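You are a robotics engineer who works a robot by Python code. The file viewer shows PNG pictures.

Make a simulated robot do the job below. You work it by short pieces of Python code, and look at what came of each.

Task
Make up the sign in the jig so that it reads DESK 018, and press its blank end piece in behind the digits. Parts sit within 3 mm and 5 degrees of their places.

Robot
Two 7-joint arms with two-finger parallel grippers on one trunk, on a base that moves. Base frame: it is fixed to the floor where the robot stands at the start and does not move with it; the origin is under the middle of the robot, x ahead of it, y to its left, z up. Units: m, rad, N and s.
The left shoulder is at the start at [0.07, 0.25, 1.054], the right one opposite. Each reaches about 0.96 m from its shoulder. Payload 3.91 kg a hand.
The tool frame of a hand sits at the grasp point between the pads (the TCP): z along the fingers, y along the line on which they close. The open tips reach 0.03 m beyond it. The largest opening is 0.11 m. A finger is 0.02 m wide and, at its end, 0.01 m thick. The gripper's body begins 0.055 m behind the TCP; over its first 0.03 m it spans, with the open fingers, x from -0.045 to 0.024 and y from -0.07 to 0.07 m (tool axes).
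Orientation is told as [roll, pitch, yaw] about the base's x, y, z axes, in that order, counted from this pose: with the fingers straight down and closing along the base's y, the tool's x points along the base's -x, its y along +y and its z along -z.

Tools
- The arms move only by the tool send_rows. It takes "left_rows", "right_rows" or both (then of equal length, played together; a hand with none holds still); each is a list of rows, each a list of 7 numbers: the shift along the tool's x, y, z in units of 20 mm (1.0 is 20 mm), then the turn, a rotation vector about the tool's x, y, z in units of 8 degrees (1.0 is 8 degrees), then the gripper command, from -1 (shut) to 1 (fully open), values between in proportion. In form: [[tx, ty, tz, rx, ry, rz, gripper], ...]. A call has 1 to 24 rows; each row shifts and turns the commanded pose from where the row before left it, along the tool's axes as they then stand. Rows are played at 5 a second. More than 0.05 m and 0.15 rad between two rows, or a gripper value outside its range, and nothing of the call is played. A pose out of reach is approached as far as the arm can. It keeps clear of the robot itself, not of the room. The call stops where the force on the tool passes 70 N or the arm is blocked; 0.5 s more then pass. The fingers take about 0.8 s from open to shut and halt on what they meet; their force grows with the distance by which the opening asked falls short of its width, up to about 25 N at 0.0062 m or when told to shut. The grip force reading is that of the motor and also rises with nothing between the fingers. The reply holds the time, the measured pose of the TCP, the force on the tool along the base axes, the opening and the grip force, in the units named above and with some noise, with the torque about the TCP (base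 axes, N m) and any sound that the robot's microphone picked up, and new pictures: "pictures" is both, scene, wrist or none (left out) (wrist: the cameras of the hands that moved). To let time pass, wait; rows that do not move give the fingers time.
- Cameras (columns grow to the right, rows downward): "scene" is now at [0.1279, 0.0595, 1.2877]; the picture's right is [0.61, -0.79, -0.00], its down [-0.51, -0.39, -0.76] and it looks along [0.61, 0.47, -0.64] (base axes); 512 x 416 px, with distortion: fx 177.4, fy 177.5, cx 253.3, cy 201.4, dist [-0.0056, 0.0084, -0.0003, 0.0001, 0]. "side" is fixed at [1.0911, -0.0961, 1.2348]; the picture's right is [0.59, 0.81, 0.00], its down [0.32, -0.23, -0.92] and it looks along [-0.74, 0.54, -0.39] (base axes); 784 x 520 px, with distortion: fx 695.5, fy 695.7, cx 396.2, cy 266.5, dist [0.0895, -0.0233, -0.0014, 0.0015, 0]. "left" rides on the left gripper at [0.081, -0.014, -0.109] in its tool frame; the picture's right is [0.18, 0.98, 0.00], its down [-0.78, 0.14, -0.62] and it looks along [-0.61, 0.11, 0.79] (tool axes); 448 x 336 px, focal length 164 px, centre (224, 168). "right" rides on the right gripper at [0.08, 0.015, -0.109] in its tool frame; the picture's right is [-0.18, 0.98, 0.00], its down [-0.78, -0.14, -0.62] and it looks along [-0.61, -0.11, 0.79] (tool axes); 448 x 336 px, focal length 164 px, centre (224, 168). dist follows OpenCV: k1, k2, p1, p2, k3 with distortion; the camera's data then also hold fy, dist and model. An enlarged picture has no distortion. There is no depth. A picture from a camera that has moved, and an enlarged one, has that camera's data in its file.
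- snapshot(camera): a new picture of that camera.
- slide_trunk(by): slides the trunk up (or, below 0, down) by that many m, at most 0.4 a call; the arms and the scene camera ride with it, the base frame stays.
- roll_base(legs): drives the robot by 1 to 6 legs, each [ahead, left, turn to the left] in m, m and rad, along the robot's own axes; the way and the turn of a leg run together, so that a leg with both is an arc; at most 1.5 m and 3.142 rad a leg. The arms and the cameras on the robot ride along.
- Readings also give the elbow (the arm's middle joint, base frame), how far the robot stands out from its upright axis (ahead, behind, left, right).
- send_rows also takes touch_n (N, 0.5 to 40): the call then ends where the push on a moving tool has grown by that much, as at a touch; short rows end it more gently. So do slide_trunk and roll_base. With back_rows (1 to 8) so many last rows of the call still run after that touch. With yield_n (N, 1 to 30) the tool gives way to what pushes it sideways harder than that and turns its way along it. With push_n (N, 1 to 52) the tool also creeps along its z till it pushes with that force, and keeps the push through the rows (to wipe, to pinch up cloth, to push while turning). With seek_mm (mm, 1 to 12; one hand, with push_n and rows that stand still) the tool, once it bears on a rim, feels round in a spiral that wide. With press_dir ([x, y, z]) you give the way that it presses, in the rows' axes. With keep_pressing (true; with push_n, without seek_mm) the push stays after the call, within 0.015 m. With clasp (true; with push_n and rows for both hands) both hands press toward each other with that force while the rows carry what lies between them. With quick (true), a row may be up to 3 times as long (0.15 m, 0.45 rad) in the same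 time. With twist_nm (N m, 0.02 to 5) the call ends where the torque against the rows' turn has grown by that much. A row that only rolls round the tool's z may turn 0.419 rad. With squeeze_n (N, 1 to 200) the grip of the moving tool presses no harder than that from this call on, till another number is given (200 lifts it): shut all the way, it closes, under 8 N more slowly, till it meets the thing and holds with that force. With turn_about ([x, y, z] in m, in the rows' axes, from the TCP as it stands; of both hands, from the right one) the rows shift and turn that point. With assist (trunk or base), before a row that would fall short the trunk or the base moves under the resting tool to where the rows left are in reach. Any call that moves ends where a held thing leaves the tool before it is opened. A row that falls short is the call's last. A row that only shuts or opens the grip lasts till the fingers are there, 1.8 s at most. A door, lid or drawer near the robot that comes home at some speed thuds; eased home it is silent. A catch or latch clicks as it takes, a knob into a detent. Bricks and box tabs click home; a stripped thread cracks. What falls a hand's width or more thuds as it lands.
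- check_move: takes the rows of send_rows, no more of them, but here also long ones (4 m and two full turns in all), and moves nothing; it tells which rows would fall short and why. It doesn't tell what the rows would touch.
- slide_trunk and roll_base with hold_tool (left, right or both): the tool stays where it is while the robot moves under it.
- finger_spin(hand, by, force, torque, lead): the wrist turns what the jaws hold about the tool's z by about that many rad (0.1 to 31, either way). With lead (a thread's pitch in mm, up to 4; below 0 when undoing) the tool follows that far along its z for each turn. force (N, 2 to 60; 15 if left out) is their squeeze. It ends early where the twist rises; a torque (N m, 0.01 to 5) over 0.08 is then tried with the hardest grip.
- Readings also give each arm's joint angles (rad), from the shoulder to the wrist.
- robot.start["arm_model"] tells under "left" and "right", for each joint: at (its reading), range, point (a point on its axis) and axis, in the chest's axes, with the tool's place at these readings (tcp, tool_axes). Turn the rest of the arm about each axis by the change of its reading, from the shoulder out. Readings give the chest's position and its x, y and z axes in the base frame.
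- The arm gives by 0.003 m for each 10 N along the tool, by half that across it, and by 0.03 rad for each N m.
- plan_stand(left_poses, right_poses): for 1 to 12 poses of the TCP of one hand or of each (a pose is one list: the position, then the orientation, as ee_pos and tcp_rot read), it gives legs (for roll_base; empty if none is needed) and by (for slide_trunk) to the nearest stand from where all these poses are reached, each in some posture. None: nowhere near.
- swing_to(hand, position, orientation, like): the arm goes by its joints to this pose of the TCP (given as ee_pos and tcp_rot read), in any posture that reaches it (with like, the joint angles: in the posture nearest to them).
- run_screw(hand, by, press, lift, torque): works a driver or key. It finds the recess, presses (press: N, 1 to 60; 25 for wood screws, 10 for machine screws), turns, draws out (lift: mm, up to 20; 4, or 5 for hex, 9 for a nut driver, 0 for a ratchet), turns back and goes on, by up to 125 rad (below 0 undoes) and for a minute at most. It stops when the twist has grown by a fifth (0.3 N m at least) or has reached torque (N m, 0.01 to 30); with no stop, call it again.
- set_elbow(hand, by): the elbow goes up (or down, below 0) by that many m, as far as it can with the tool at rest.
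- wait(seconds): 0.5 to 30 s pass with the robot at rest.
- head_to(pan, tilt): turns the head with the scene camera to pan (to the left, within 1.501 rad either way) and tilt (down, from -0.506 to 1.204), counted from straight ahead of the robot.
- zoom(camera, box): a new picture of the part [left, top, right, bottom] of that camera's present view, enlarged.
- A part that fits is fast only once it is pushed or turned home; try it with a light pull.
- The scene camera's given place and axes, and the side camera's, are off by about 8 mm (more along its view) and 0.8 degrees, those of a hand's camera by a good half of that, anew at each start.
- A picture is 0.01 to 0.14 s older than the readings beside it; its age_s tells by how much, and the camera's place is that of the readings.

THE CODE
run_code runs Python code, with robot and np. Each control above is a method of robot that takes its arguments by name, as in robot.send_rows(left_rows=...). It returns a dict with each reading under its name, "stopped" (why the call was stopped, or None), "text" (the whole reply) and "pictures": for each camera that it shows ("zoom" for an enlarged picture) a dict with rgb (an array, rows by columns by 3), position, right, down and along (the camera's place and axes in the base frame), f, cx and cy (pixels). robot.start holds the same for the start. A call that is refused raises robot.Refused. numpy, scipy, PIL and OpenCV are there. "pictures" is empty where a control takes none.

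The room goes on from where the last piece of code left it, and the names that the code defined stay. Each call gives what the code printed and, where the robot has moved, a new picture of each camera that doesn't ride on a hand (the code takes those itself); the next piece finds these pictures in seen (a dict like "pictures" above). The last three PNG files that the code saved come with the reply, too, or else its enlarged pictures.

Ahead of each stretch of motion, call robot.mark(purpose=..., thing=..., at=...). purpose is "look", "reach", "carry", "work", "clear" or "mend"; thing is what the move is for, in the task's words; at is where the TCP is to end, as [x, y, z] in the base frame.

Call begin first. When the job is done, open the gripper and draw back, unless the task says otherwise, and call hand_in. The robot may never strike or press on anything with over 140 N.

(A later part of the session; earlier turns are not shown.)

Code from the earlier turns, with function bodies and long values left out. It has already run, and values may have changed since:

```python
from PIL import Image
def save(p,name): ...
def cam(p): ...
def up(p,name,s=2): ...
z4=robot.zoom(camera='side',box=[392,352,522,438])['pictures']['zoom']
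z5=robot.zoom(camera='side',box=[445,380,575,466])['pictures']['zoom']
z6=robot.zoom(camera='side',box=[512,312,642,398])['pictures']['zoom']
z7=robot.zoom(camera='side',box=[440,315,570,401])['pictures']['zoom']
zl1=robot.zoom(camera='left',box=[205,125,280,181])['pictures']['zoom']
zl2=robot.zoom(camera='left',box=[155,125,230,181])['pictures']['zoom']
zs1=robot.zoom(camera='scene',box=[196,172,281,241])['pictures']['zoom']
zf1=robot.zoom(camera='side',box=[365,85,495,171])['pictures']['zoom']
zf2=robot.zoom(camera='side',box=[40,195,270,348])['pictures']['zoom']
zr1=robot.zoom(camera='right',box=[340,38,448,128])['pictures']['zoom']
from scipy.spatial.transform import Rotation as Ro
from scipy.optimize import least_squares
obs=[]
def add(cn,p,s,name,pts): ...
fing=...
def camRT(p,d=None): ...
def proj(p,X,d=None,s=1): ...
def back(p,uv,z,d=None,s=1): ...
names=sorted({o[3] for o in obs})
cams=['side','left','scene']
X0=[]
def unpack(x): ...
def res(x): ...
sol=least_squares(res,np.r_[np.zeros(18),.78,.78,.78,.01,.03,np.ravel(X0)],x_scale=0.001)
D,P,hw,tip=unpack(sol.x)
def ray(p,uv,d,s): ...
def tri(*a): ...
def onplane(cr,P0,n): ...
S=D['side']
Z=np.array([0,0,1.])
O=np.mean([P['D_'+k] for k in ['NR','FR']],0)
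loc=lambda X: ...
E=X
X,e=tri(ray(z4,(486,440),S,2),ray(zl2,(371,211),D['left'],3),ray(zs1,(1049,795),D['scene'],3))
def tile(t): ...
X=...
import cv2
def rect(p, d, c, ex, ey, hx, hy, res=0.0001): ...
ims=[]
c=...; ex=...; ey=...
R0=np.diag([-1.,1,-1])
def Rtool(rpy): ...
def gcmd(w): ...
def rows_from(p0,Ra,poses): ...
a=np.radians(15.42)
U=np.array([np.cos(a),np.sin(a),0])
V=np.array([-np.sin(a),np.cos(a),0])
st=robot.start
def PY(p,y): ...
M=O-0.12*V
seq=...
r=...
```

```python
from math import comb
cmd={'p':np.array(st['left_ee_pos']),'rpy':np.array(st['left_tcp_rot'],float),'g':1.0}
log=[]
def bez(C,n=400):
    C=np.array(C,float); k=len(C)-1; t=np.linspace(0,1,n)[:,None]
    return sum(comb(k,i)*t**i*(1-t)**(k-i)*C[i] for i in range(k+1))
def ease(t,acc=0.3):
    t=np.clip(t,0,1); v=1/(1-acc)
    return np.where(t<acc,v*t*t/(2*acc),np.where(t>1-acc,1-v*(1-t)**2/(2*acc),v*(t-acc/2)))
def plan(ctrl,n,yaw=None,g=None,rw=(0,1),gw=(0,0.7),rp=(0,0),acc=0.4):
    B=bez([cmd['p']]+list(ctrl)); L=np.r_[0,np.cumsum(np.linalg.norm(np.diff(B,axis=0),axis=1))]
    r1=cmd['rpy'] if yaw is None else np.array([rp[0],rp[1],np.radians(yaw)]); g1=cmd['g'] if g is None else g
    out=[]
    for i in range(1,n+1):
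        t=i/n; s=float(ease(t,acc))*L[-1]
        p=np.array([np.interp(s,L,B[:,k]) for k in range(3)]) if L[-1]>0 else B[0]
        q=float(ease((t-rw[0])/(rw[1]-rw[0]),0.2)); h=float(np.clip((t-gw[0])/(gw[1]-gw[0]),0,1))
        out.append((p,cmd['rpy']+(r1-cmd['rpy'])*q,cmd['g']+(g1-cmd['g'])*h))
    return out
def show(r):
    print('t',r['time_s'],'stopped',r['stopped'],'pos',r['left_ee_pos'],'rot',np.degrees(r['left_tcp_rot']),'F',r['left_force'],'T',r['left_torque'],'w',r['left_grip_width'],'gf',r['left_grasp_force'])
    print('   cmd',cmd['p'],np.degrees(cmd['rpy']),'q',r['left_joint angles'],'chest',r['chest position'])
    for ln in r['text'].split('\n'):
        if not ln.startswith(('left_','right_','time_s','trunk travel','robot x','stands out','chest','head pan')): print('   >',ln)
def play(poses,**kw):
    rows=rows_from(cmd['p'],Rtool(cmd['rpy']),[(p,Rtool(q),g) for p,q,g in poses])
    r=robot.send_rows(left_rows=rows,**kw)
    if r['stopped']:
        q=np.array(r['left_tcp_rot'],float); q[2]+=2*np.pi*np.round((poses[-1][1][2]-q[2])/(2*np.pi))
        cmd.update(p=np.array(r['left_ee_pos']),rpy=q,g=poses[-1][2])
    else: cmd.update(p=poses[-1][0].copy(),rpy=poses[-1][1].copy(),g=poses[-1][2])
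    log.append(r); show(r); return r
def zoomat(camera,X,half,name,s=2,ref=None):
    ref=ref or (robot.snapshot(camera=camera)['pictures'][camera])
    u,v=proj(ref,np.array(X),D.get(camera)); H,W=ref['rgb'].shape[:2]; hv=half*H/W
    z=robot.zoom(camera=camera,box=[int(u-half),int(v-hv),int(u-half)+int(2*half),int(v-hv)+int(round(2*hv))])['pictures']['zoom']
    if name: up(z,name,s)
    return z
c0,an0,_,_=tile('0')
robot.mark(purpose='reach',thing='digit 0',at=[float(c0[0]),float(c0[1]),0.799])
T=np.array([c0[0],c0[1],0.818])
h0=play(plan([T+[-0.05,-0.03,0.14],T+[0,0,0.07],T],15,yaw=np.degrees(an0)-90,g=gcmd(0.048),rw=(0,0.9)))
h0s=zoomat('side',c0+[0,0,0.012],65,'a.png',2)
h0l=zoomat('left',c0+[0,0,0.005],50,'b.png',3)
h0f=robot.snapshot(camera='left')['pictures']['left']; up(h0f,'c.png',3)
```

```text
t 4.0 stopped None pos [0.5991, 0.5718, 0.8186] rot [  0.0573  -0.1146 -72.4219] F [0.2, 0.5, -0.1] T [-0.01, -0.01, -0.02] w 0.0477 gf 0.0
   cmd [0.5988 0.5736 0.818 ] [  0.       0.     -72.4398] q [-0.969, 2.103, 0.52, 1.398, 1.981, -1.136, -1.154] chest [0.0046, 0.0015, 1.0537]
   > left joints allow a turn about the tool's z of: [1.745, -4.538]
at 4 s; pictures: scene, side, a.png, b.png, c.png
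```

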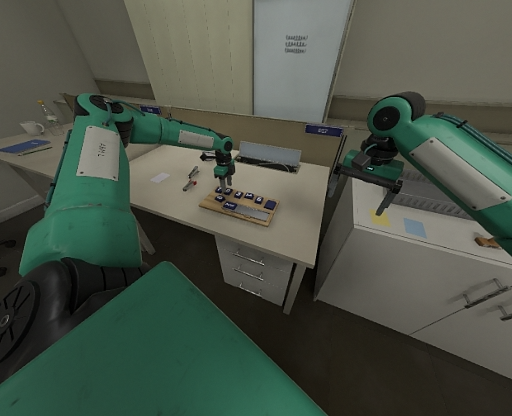

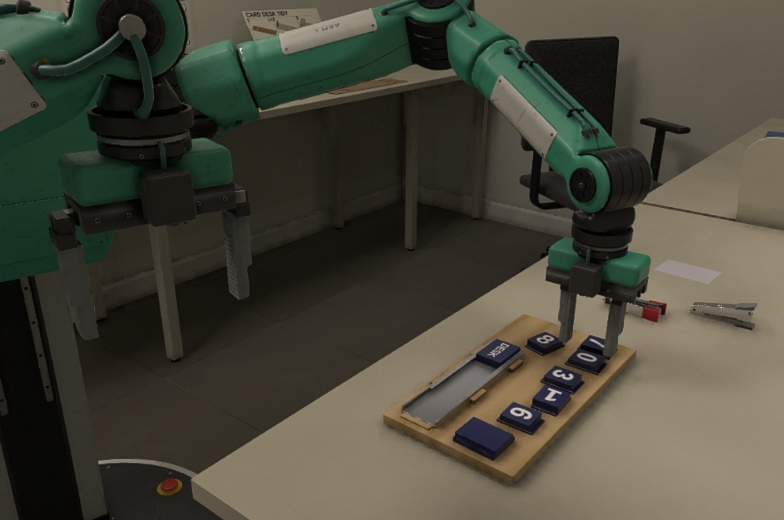

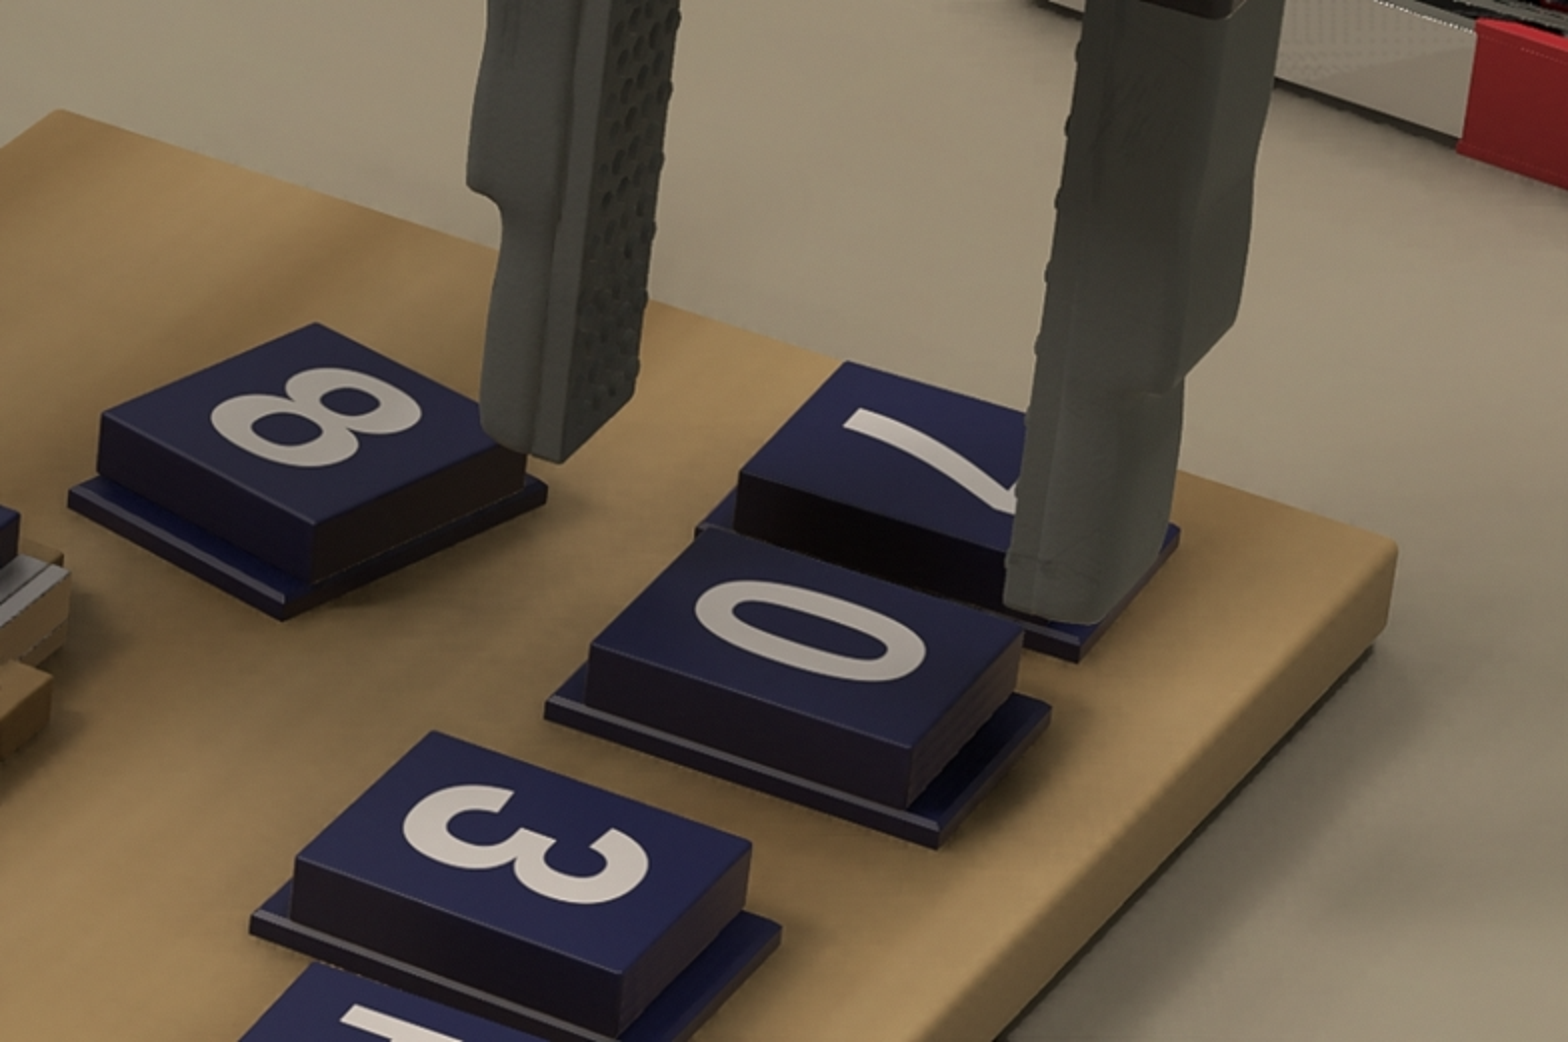

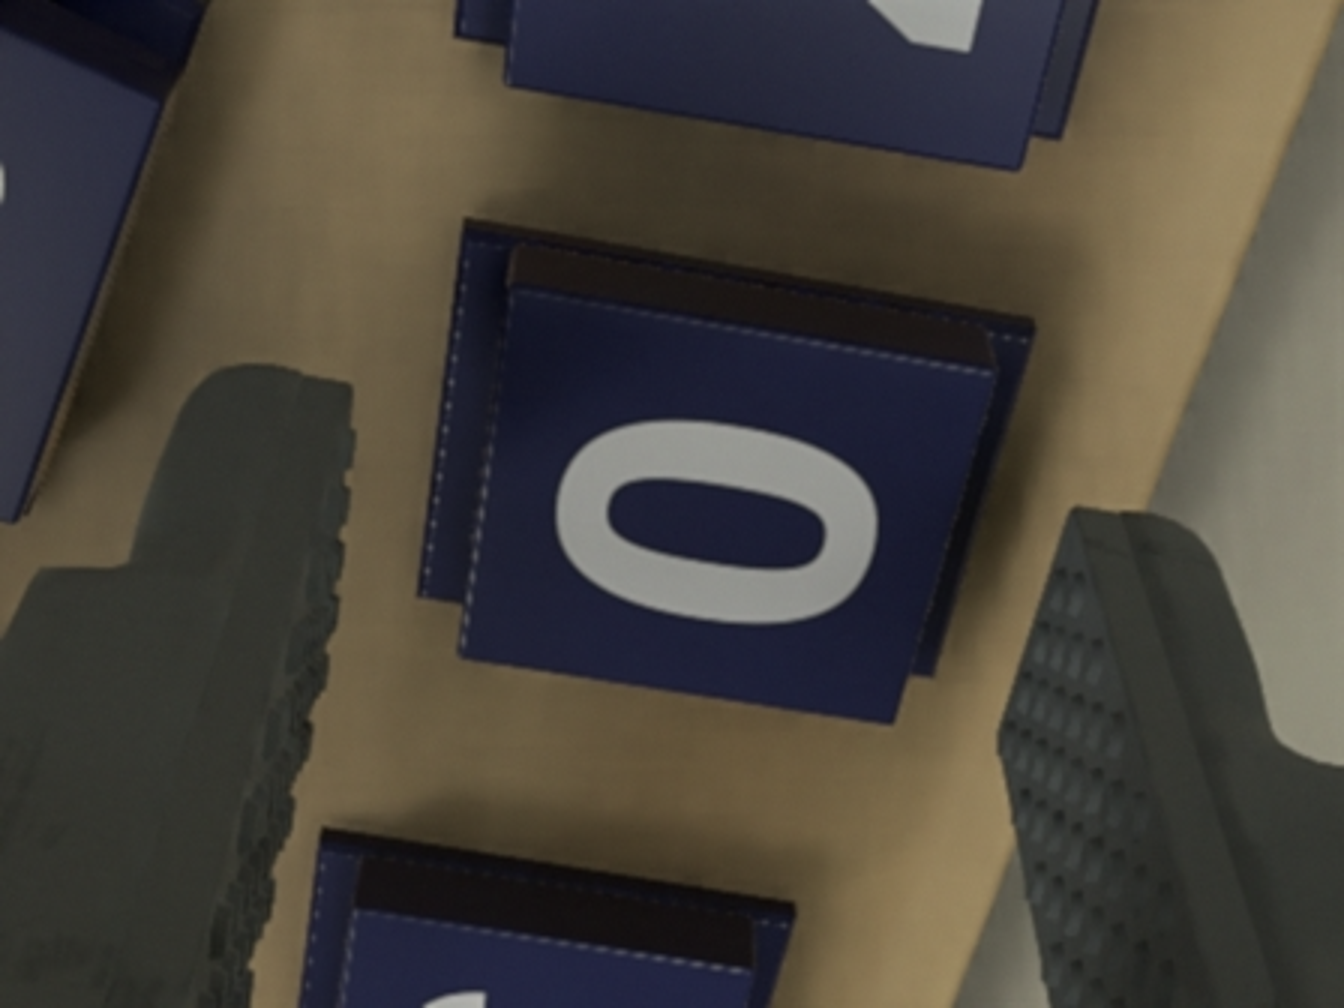

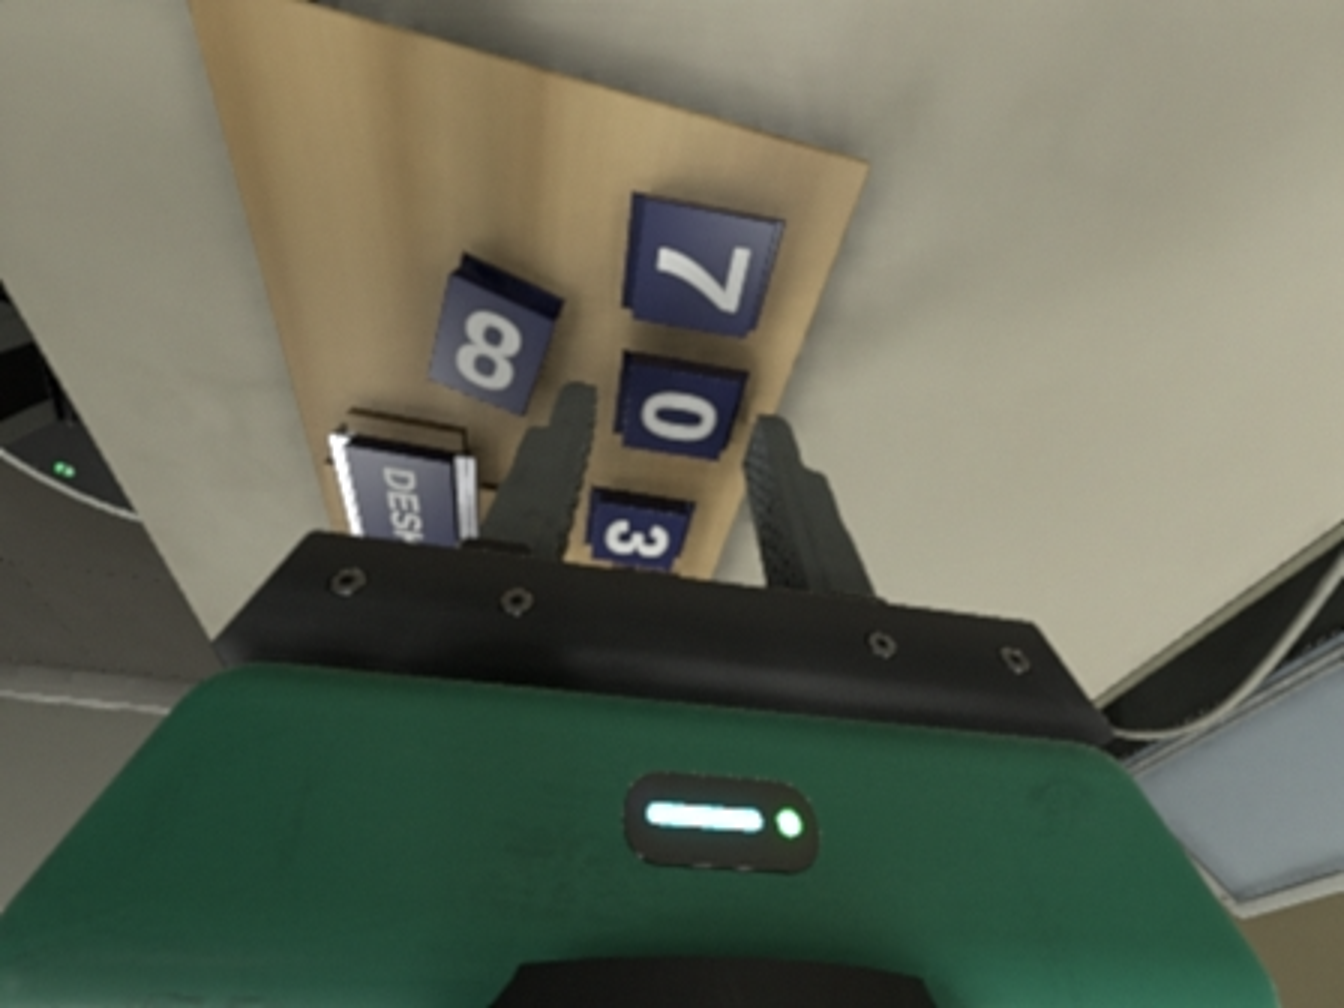

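```python
add('left',h0l,3,'0',[(509,287),(459,657),(893,724),(995,372)])
add('left',h0l,3,'7',[None,(505,85),(1021,170),None])
add('left',h0l,3,'3',[(355,908),None,None,(755,969)])
add('left',h0l,3,'8',[None,None,(17,522),(163,101)])
# finger obs: cam,pic,scale,view index,hand,tool sx,tool sy,u,v
views=[st,h0]; vof={id(zl1):0,id(zl2):0,id(h0l):1}
fing2=[('side',zf1,2,0,'left',1,1,1119,762),('side',zf1,2,0,'left',-1,1,1237,797),('side',zf1,2,0,'left',-1,-1,416,942),
 ('side',zf2,2,0,'right',1,1,1271,662),('side',zf2,2,0,'right',-1,1,1335,715),('side',zf2,2,0,'right',-1,-1,400,966),
 ('side',h0s,2,1,'left',-1,-1,559,464),('side',h0s,2,1,'left',1,-1,634,397),('side',h0s,2,1,'left',-1,1,1003,606),
 ('left',h0l,3,1,'left',1,-1,353,384),('left',h0l,3,1,'left',1,1,1073,506),('left',h0l,3,1,'left',-1,1,997,745)]
def unpack2(x):
    D,P,hw,tip=unpack(x); k=23+2*len(names); return D,P,hw,tip,x[k],x[k+1:].reshape(-1,6)
def toread(X,vi,E):  # true world point -> frame in which the readings hold
    c=np.array(views[vi]['left_ee_pos']); return c+Ro.from_rotvec(-E[vi,3:]).apply(X-c-E[vi,:3])
def totrue(X,vi,E):
    c=np.array(views[vi]['left_ee_pos']); return c+E[vi,:3]+Ro.from_rotvec(E[vi,3:]).apply(X-c)
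def res2(x):
    D,P,hw,tip,dw,E=unpack2(x); r=[]
    for cn,p,s,n,u,v in obs:
        X=toread(P[n],vof[id(p)],E) if cn=='left' else P[n]
        r+=list((proj(p,X,D[cn],s)-[u,v])/(1.5 if cn!='left' or vof[id(p)]==0 else 2.5))
    for cn,p,s,vi,h,sx,sy,u,v in fing2:
        w=views[vi]; X=np.array(w[h+'_ee_pos'])+Rtool(w[h+'_tcp_rot'])@[sx*hw,sy*(w[h+'_grip_width']/2+dw),tip]
        if cn!='left' and h=='left': X=totrue(X,vi,E)
        r+=list((proj(p,X,D[cn],s)-[u,v])/(8 if h=='right' else 2.5))
    for c in cams:
        k=0.55 if c=='left' else 1
        r+=list(D[c][:3]/(0.006*k))+list(D[c][3:]/(0.009*k))
    r+=[(hw-0.01)/0.002,(tip-0.03)/0.003,dw/0.001]+list((E/[.0005,.0005,.0005,.002,.002,.002]).ravel())
    return np.array(r)
sol2=least_squares(res2,np.r_[sol.x,0,np.zeros(12)],x_scale=0.001)
D,P,hw,tip,dw,E_=unpack2(sol2.x); S=D['side']
print(sol2.cost,D,hw,tip,dw,E_); print(sol2.fun[2*len(obs)-20:2*len(obs)+24])
for t in '870316DB':
    c=[P[t+'_'+k] for k in ['NL','NR','FR','FL']]
    ex=(c[2]+c[3]-c[0]-c[1])/2; ey=(c[0]+c[3]-c[1]-c[2])/2
    print(t,np.mean(c,0),'lx %.4f ly %.4f'%(np.linalg.norm(ex),np.linalg.norm(ey)),np.degrees(np.arctan2(ex[1],ex[0])),np.degrees(np.arctan2(-ey[0],ey[1])))
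print(cam(h0l),cam(h0f),cam(h0['pictures']['left']) if h0['pictures'] else None)
```

```text
61.510236594300416 {'side': array([ 0.0028,  0.0002,  0.0026,  0.0052,  0.0056, -0.0027]), 'left': array([-0.0005,  0.0029,  0.004 , -0.0036,  0.0022, -0.0008]), 'scene': array([ 0.0049,  0.0033, -0.0072,  0.0012,  0.0038,  0.0004])} 0.009958080370090673 0.02906876368162691 0.0008095032726811034 [[ 0.0005 -0.0003 -0.0003 -0.0001 -0.0008 -0.0016]
 [-0.0004  0.0005  0.0002 -0.0001  0.0007  0.0004]]
[-0.3179  0.2883 -0.346  -0.6884  0.4283  0.0539  0.4004 -0.3335 -0.3749 -0.0219 -0.2198  0.1542  0.0238 -0.1514 -0.1437  0.3066 -0.299   0.4247
 -0.2017 -0.1979 -0.2816 -0.3311  0.0337 -0.5227  0.2889  0.6454  0.1281 -0.2085  0.434   0.1098  0.2178  0.3404 -0.5098  0.9242 -0.4254 -0.8796
 -0.5039 -0.2624  0.5635  0.9473  0.446  -0.4085  0.2534 -0.6347]
8 [0.5387 0.5623 0.7752] lx 0.0313 ly 0.0355 1.5270399053831782 1.2490466468848802
7 [0.5858 0.6127 0.7752] lx 0.0355 ly 0.0314 18.69937219116823 18.184565392189416
0 [0.6018 0.57   0.7752] lx 0.0357 ly 0.0310 17.397448877733275 17.5067472646555
3 [0.6135 0.5124 0.7752] lx 0.0356 ly 0.0313 16.020466249932653 16.523550386432326
1 [0.636  0.4672 0.7752] lx 0.0313 ly 0.0353 18.739705092137235 18.766493005221957
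6 [0.641  0.4121 0.7752] lx 0.0355 ly 0.0314 17.39734850410924 17.613249040577873
D [0.5271 0.4868 0.7785] lx 0.0362 ly 0.0513 15.577224089553788 15.510654317785937
B [0.6439 0.3533 0.7753] lx 0.0506 ly 0.0366 14.475927662881976 14.662041545605263
{'position': array([0.5604, 0.6441, 0.9273]), 'right': array([0.8855, 0.4647, 0.0016]), 'down': array([ 0.3651, -0.6976,  0.6165]), 'along': array([ 0.2877, -0.5452, -0.7874]), 'f': 737.1, 'cx': 228.5, 'cy': 304.6, 'age_s': 0.051} {'position': array([0.5604, 0.6441, 0.9273]), 'right': array([0.8855, 0.4647, 0.0016]), 'down': array([ 0.3651, -0.6976,  0.6165]), 'along': array([ 0.2877, -0.5452, -0.7874]), 'f': 164.5, 'cx': 224.0, 'cy': 168.0, 'age_s': 0.051} None
at 4 s; pictures: none, as the robot has not moved
```

```python
c0,an0,_,_=tile('0')
T=cmd['p']+[0.0031,-0.0026,-0.0182]
robot.mark(purpose='reach',thing='digit 0',at=[float(v) for v in T])
g0=play(plan([T+[0,0,0.01],T],5,yaw=np.degrees(an0)-90))
g0s=zoomat('side',c0+[0,0,0.005],65,'a.png',2)
g0l=zoomat('left',c0,50,'b.png',3)
```

```text
t 5.3 stopped None pos [0.6012, 0.5692, 0.7991] rot [ -0.0573  -0.0573 -72.4219] F [0.1, 0.2, -0.3] T [0.02, -0.01, 0.03] w 0.0477 gf 0.1
   cmd [0.6019 0.571  0.7998] [  0.       0.     -72.5479] q [-1.014, 2.115, 0.525, 1.389, 1.986, -1.1, -1.15] chest [0.0047, 0.0015, 1.0537]
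   > left joints allow a turn about the tool's z of: [1.745, -4.538]
at 5 s; pictures: scene, side, a.png, b.png
```

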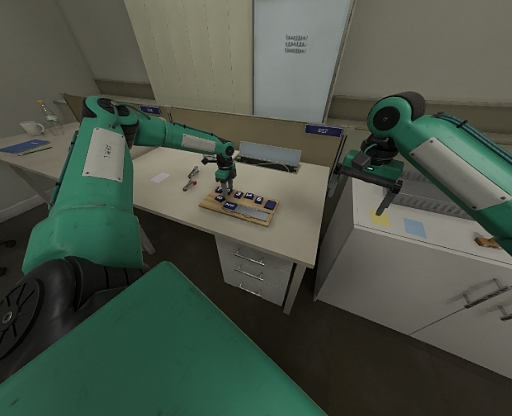

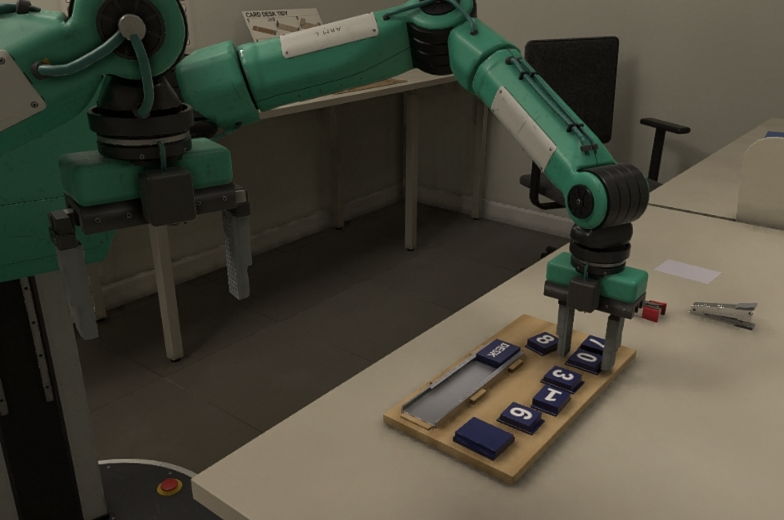

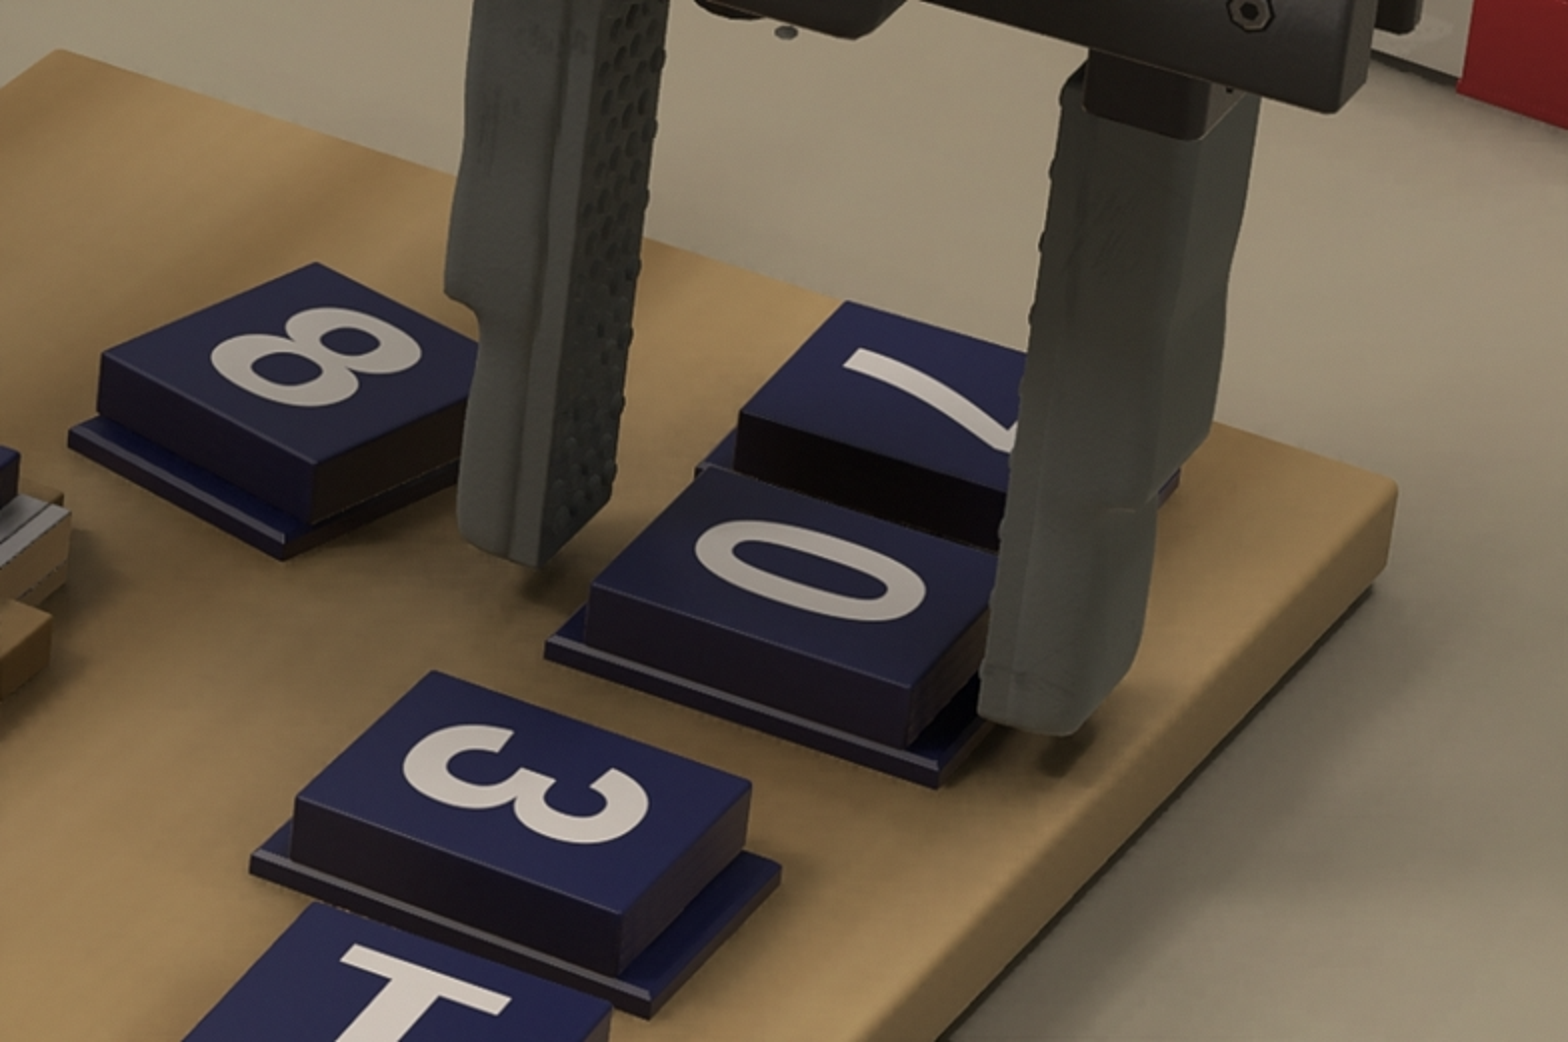

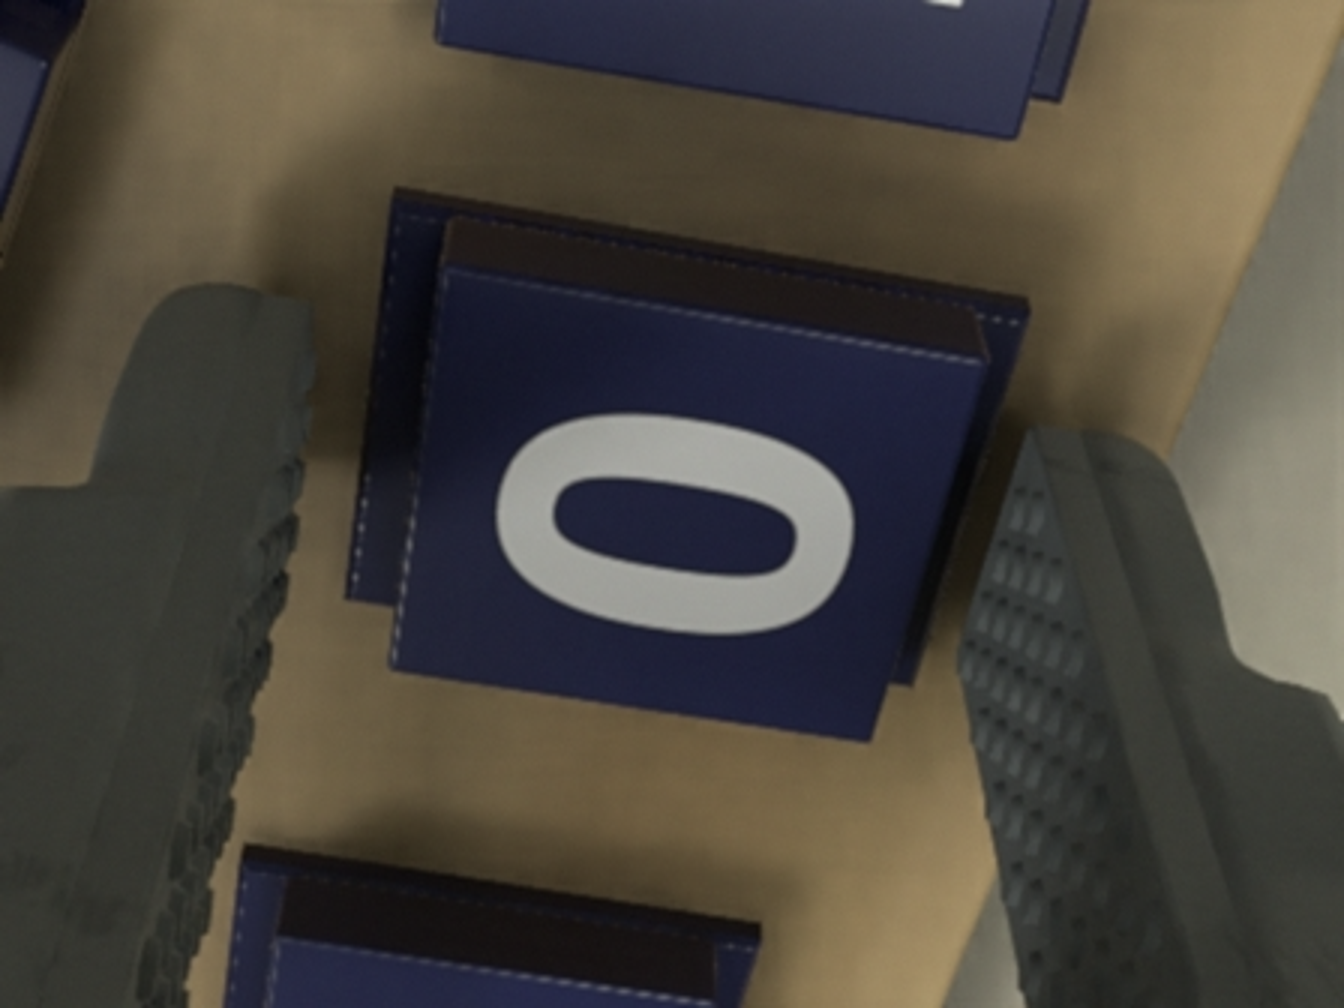

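```python
views.append(g0); vof[id(g0l)]=2
add('left',g0l,3,'0',[(441,265),(389,669),(870,743),(988,362)])
add('left',g0l,3,'7',[None,(434,42),(1018,139),None])
add('left',g0l,3,'3',[(275,935),None,None,(717,1003)])
add('left',g0l,3,'8',[None,None,None,(50,61)])
fing2+=[('side',g0s,2,2,'left',-1,-1,537,568),('side',g0s,2,2,'left',1,-1,611,499),('side',g0s,2,2,'left',-1,1,978,716),
 ('left',g0l,3,2,'left',1,-1,311,303),('left',g0l,3,2,'left',1,1,1031,426),('left',g0l,3,2,'left',-1,1,956,664)]
def refit():
    global sol2,D,P,hw,tip,dw,E_,S
    n=24+2*len(names)+6*len(views)
    sol2=least_squares(res2,np.r_[sol2.x,np.zeros(n-len(sol2.x))],x_scale=0.001)
    D,P,hw,tip,dw,E_=unpack2(sol2.x); S=D['side']
    print(sol2.cost,D,hw,tip,dw)
    for i,w in enumerate(views): print(i,np.array(w['left_ee_pos'])+E_[i,:3],np.degrees((Ro.from_rotvec(E_[i,3:])*Ro.from_euler('xyz',w['left_tcp_rot'])).as_euler('xyz')))
refit()
for t in '870316DB':
    c,an,_,_=tile(t); print(t,c,np.degrees(an))
def railfit():
    global O,E,U,V,a
    O=np.mean([P['D_'+k] for k in ['NR','FR']],0); O[2]=0
    E,e=tri(ray(z4,(539,851),S,2),ray(zs1,(1329,733),D['scene'],3)); print(E,e)
    zw=P['D_NR'][2]-0.0051
    e1=(back(z4,(111,656),zw,S,2)+back(z4,(539,851),zw,S,2)+back(z4,(132,663),zw,S,2)+back(z4,(517,842),zw,S,2))/4
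    e2=np.mean([back(z4,uv,zw,S,2) for uv in [(459,431),(486,440),(801,578),(830,588)]],0)
    e3=np.mean([P['D_'+k] for k in ['NL','FL']],0)
    pts=np.array([e1,e2,O,e3])[:,:2]; m=pts.mean(0); v=np.linalg.svd(pts-m)[2][0]; v*=np.sign(v[1])
    V=np.r_[v,0]; U=np.cross(V,Z); a=np.arctan2(U[1],U[0]); O=np.r_[m+v*((O[:2]-m)@v),0]
    print(np.degrees(a),O,loc(e1),loc(e2),loc(e3))
railfit()
```

```text
134.75124017946462 {'side': array([ 0.0037, -0.0003,  0.0012,  0.0048,  0.0045, -0.0022]), 'left': array([ 0.0001,  0.0024,  0.0042, -0.0041,  0.0009, -0.0019]), 'scene': array([ 0.0042,  0.0035, -0.0075,  0.0015,  0.0048, -0.    ])} 0.009938757631578221 0.02861982729243125 0.0008329574609183916
0 [0.402  0.4649 1.0438] [ 0.0281 -0.1639 -0.1183]
1 [0.5988 0.5719 0.8187] [ -0.0342  -0.1708 -72.3991]
2 [0.601  0.5698 0.7993] [ -0.1026   0.0205 -72.4251]
8 [0.5389 0.5623 0.7752] 1.4195486106370057
7 [0.5861 0.6127 0.7752] 18.455238383057473
0 [0.602  0.57   0.7752] 17.452074678772274
3 [0.6137 0.5124 0.7752] 16.28859617544827
1 [0.6363 0.4672 0.7752] 18.759613542857156
6 [0.6413 0.4121 0.7752] 17.510464196633514
D [0.5273 0.4868 0.7784] 15.545987212047631
B [0.6442 0.3533 0.7753] 14.572724979912852
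[0.5972 0.3258 0.7732] [np.float64(7.177761147728329e-05), np.float64(7.177761147712501e-05)]
15.350356698876427 [0.534 0.462 0.   ] [   0.0087 -148.2329  773.343 ] [ -0.0444 -95.8034 773.343 ] [ -0.0578  51.3157 778.443 ]
at 5 s; pictures: none, as the robot has not moved
```

```python
f=sol2.fun
for i,o in enumerate(obs):
    if np.abs(f[2*i:2*i+2]).max()>1.6: print(o[0],vof.get(id(o[1])),o[3:],f[2*i:2*i+2])
print(f[2*len(obs):2*len(obs)+2*len(fing2)].reshape(-1,2))
```

```text
side None ('0_NL', 800, 444) [ 1.2147 -1.7036]
left 0 ('7_NR', 947, 634) [0.6359 2.0551]
left 0 ('0_NR', 664, 676) [-1.8198  0.5982]
left 0 ('1_NR', 878, 767) [-1.7437 -0.8404]
scene None ('1_NL', 876, 435) [-1.0742  2.0805]
scene None ('1_NR', 1006, 462) [-2.0255  2.5869]
scene None ('6_FL', 1103, 437) [ 1.6129 -1.3451]
scene None ('D_NR', 678, 671) [-0.8339 -1.6843]
scene None ('B_NR', 1381, 655) [-0.4834  2.1851]
scene None ('B_FR', 1443, 535) [ 0.609  -1.6964]
scene None ('B_FL', 1305, 499) [ 0.3445 -1.7891]
[[-0.1792 -0.5894]
 [-0.0738 -0.9029]
 [ 0.042   0.7274]
 [ 0.2285 -0.3532]
 [ 0.4852 -0.0674]
 [ 0.5143  0.1323]
 [-1.8734 -0.1679]
 [-1.7937 -1.8421]
 [-1.9478 -1.244 ]
 [-2.5265  4.2206]
 [-1.2311  3.1748]
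 [-1.3677  2.7945]
 [ 0.8978  2.4155]
 [ 1.3709  0.4005]
 [ 0.8039  0.9346]
 [ 3.2797 -2.7039]
 [ 2.3085 -3.7834]
 [ 1.5429 -3.9873]]
at 5 s; pictures: none, as the robot has not moved
```

```python
for w,p in [(st,zl1),(h0,h0l),(g0,g0l)]:
    Rt=Rtool(w['left_tcp_rot']); R,c=camRT(p); print(c,Rt.T@(c-w['left_ee_pos']),np.degrees(Ro.from_matrix(Rt.T@R).as_rotvec()),p['cx'],p['cy'],p['f'])
for i in range(3): print(cam(robot.snapshot(camera='left')['pictures']['left']))
```

```text
[0.3212 0.4501 1.1536] [ 0.0801 -0.0152 -0.1096] [-31.4226 -26.3178  76.4909] 113.5 257.6 982.9
[0.5604 0.6441 0.9273] [ 0.0804 -0.0149 -0.1089] [-31.5399 -26.3333  76.764 ] 228.5 304.6 737.1
[0.5621 0.6408 0.9095] [ 0.08   -0.0158 -0.1105] [-31.6271 -26.3337  76.6522] 215.0 277.8 737.1
{'position': array([0.5621, 0.6408, 0.9095]), 'right': array([0.8846, 0.4664, 0.0001]), 'down': array([ 0.3673, -0.6965,  0.6164]), 'along': array([ 0.2876, -0.5451, -0.7874]), 'f': 164.5, 'cx': 224.0, 'cy': 168.0, 'age_s': 0.056}
{'position': array([0.5621, 0.6408, 0.9095]), 'right': array([0.8846, 0.4664, 0.0001]), 'down': array([ 0.3673, -0.6965,  0.6164]), 'along': array([ 0.2876, -0.5451, -0.7874]), 'f': 164.5, 'cx': 224.0, 'cy': 168.0, 'age_s': 0.056}
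{'position': array([0.5621, 0.6408, 0.9095]), 'right': array([0.8846, 0.4664, 0.0001]), 'down': array([ 0.3673, -0.6965,  0.6164]), 'along': array([ 0.2876, -0.5451, -0.7874]), 'f': 164.5, 'cx': 224.0, 'cy': 168.0, 'age_s': 0.056}
at 5 s; pictures: none, as the robot has not moved
```

```python
mounts=[]
def addmount(w,p):
    Rt=Rtool(w['left_tcp_rot']); R,c=camRT(p); mounts.append((R.T@(np.array(w['left_ee_pos'])-c),R.T@Rt))
for w,p in [(st,zl1),(h0,h0l),(g0,g0l)]: addmount(w,p)
mT=np.mean([m[0] for m in mounts],0); mR=Ro.from_matrix([m[1] for m in mounts]).mean().as_matrix()
def tcp(p):
    R,c=camRT(p); return c+R@mT, Ro.from_matrix(R@mR@R0).as_euler('xyz')
def mkview(w,p):
    w={k:v for k,v in w.items() if k!='pictures'}; w['left_ee_pos'],w['left_tcp_rot']=tcp(p); return w
views=[mkview(st,zl1),mkview(h0,h0l),mkview(g0,g0l)]
for w in views: print(w['left_ee_pos'],np.degrees(w['left_tcp_rot']))
refit(); print(E_)
print(sol2.fun[2*len(obs):2*len(obs)+2*len(fing2)])
for t in '870316DB':
    c,an,_,_=tile(t); print(t,c,np.degrees(an))
railfit()
```

```text
[0.4013 0.4654 1.0439] [-0.1133 -0.0064  0.1285]
[0.5993 0.5721 0.8178] [  0.1003  -0.1065 -72.5411]
[0.601  0.5688 0.8   ] [  0.0132  -0.116  -72.4311]
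68.052711774987 {'side': array([ 0.0032, -0.0002,  0.0019,  0.0047,  0.0051, -0.0022]), 'left': array([ 0.0001,  0.0025,  0.0044, -0.0038,  0.0011, -0.0014]), 'scene': array([ 0.0041,  0.0036, -0.007 ,  0.0015,  0.0048,  0.0003])} 0.009919675375581253 0.028726323667850235 0.0008331966794282155
0 [0.402  0.465  1.0436] [-0.1042 -0.0917  0.004 ]
1 [0.5988 0.5723 0.8183] [  0.0537  -0.1177 -72.5228]
2 [0.6008 0.5693 0.7998] [ -0.0166  -0.0803 -72.4278]
[[ 0.0007 -0.0004 -0.0003  0.0002 -0.0015 -0.0022]
 [-0.0005  0.0002  0.0005 -0.0004  0.0007  0.0003]
 [-0.0001  0.0004 -0.0002  0.0004  0.0007  0.0001]]
[-0.5143 -0.3097 -0.3409 -0.563   0.3131  0.3133  0.188  -0.3373  0.449  -0.0555  0.3289  0.2006 -0.6093  0.7535 -0.4881 -0.9048 -0.7067 -0.383
  0.0589  0.4944  0.3253 -0.0448  0.0308 -0.6433 -0.4334  1.4689 -0.014  -0.3998 -0.3117 -0.2292  0.6589  0.7344  0.9253 -0.2048  0.2308 -0.4033]
8 [0.5389 0.5622 0.7751] 1.3596941612834976
7 [0.5861 0.6126 0.7751] 18.43113841457734
0 [0.602  0.5699 0.7751] 17.42316214850737
3 [0.6136 0.5124 0.7751] 16.25193459645591
1 [0.6362 0.4672 0.7751] 18.736561157935945
6 [0.6411 0.412  0.7751] 17.488000446851927
D [0.5273 0.4867 0.7784] 15.52232039053678
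B [0.6441 0.3532 0.7752] 14.550775160904465
[0.5971 0.3258 0.7731] [np.float64(7.25744166088418e-05), np.float64(7.257441660893616e-05)]
15.321976209964792 [0.534 0.462 0.   ] [   0.0089 -148.1476  773.2753] [ -0.0449 -95.7475 773.2753] [ -0.0582  51.2967 778.3753]
at 5 s; pictures: none, as the robot has not moved
```

```python
T=cmd['p']+[0.0008,0.0004,0.0006]
robot.mark(purpose='reach',thing='digit 0',at=[float(v) for v in T])
k0=play([(T,cmd['rpy'],gcmd(0.040)),(T,cmd['rpy'],-1.0)])
k0s=zoomat('side',c0+[0,0,0.005],65,'a.png',2)
k0l=zoomat('left',c0,50,'b.png',3); print(tcp(k0l))
```

```text
t 6.1 stopped None pos [0.6022, 0.5694, 0.8001] rot [  0.      -0.0573 -72.5365] F [-0.3, -0.3, -0.1] T [-0.03, -0.06, -0.01] w 0.0351 gf 24.8
   cmd [0.6027 0.5714 0.8004] [  0.       0.     -72.5479] q [-1.014, 2.117, 0.527, 1.384, 1.99, -1.103, -1.155] chest [0.0047, 0.0015, 1.0537]
   > left joints allow a turn about the tool's z of: [1.745, -4.538]
(array([0.6023, 0.5695, 0.8   ]), array([-0.0023, -0.0024, -1.2632]))
at 6 s; pictures: scene, side, a.png, b.png
```

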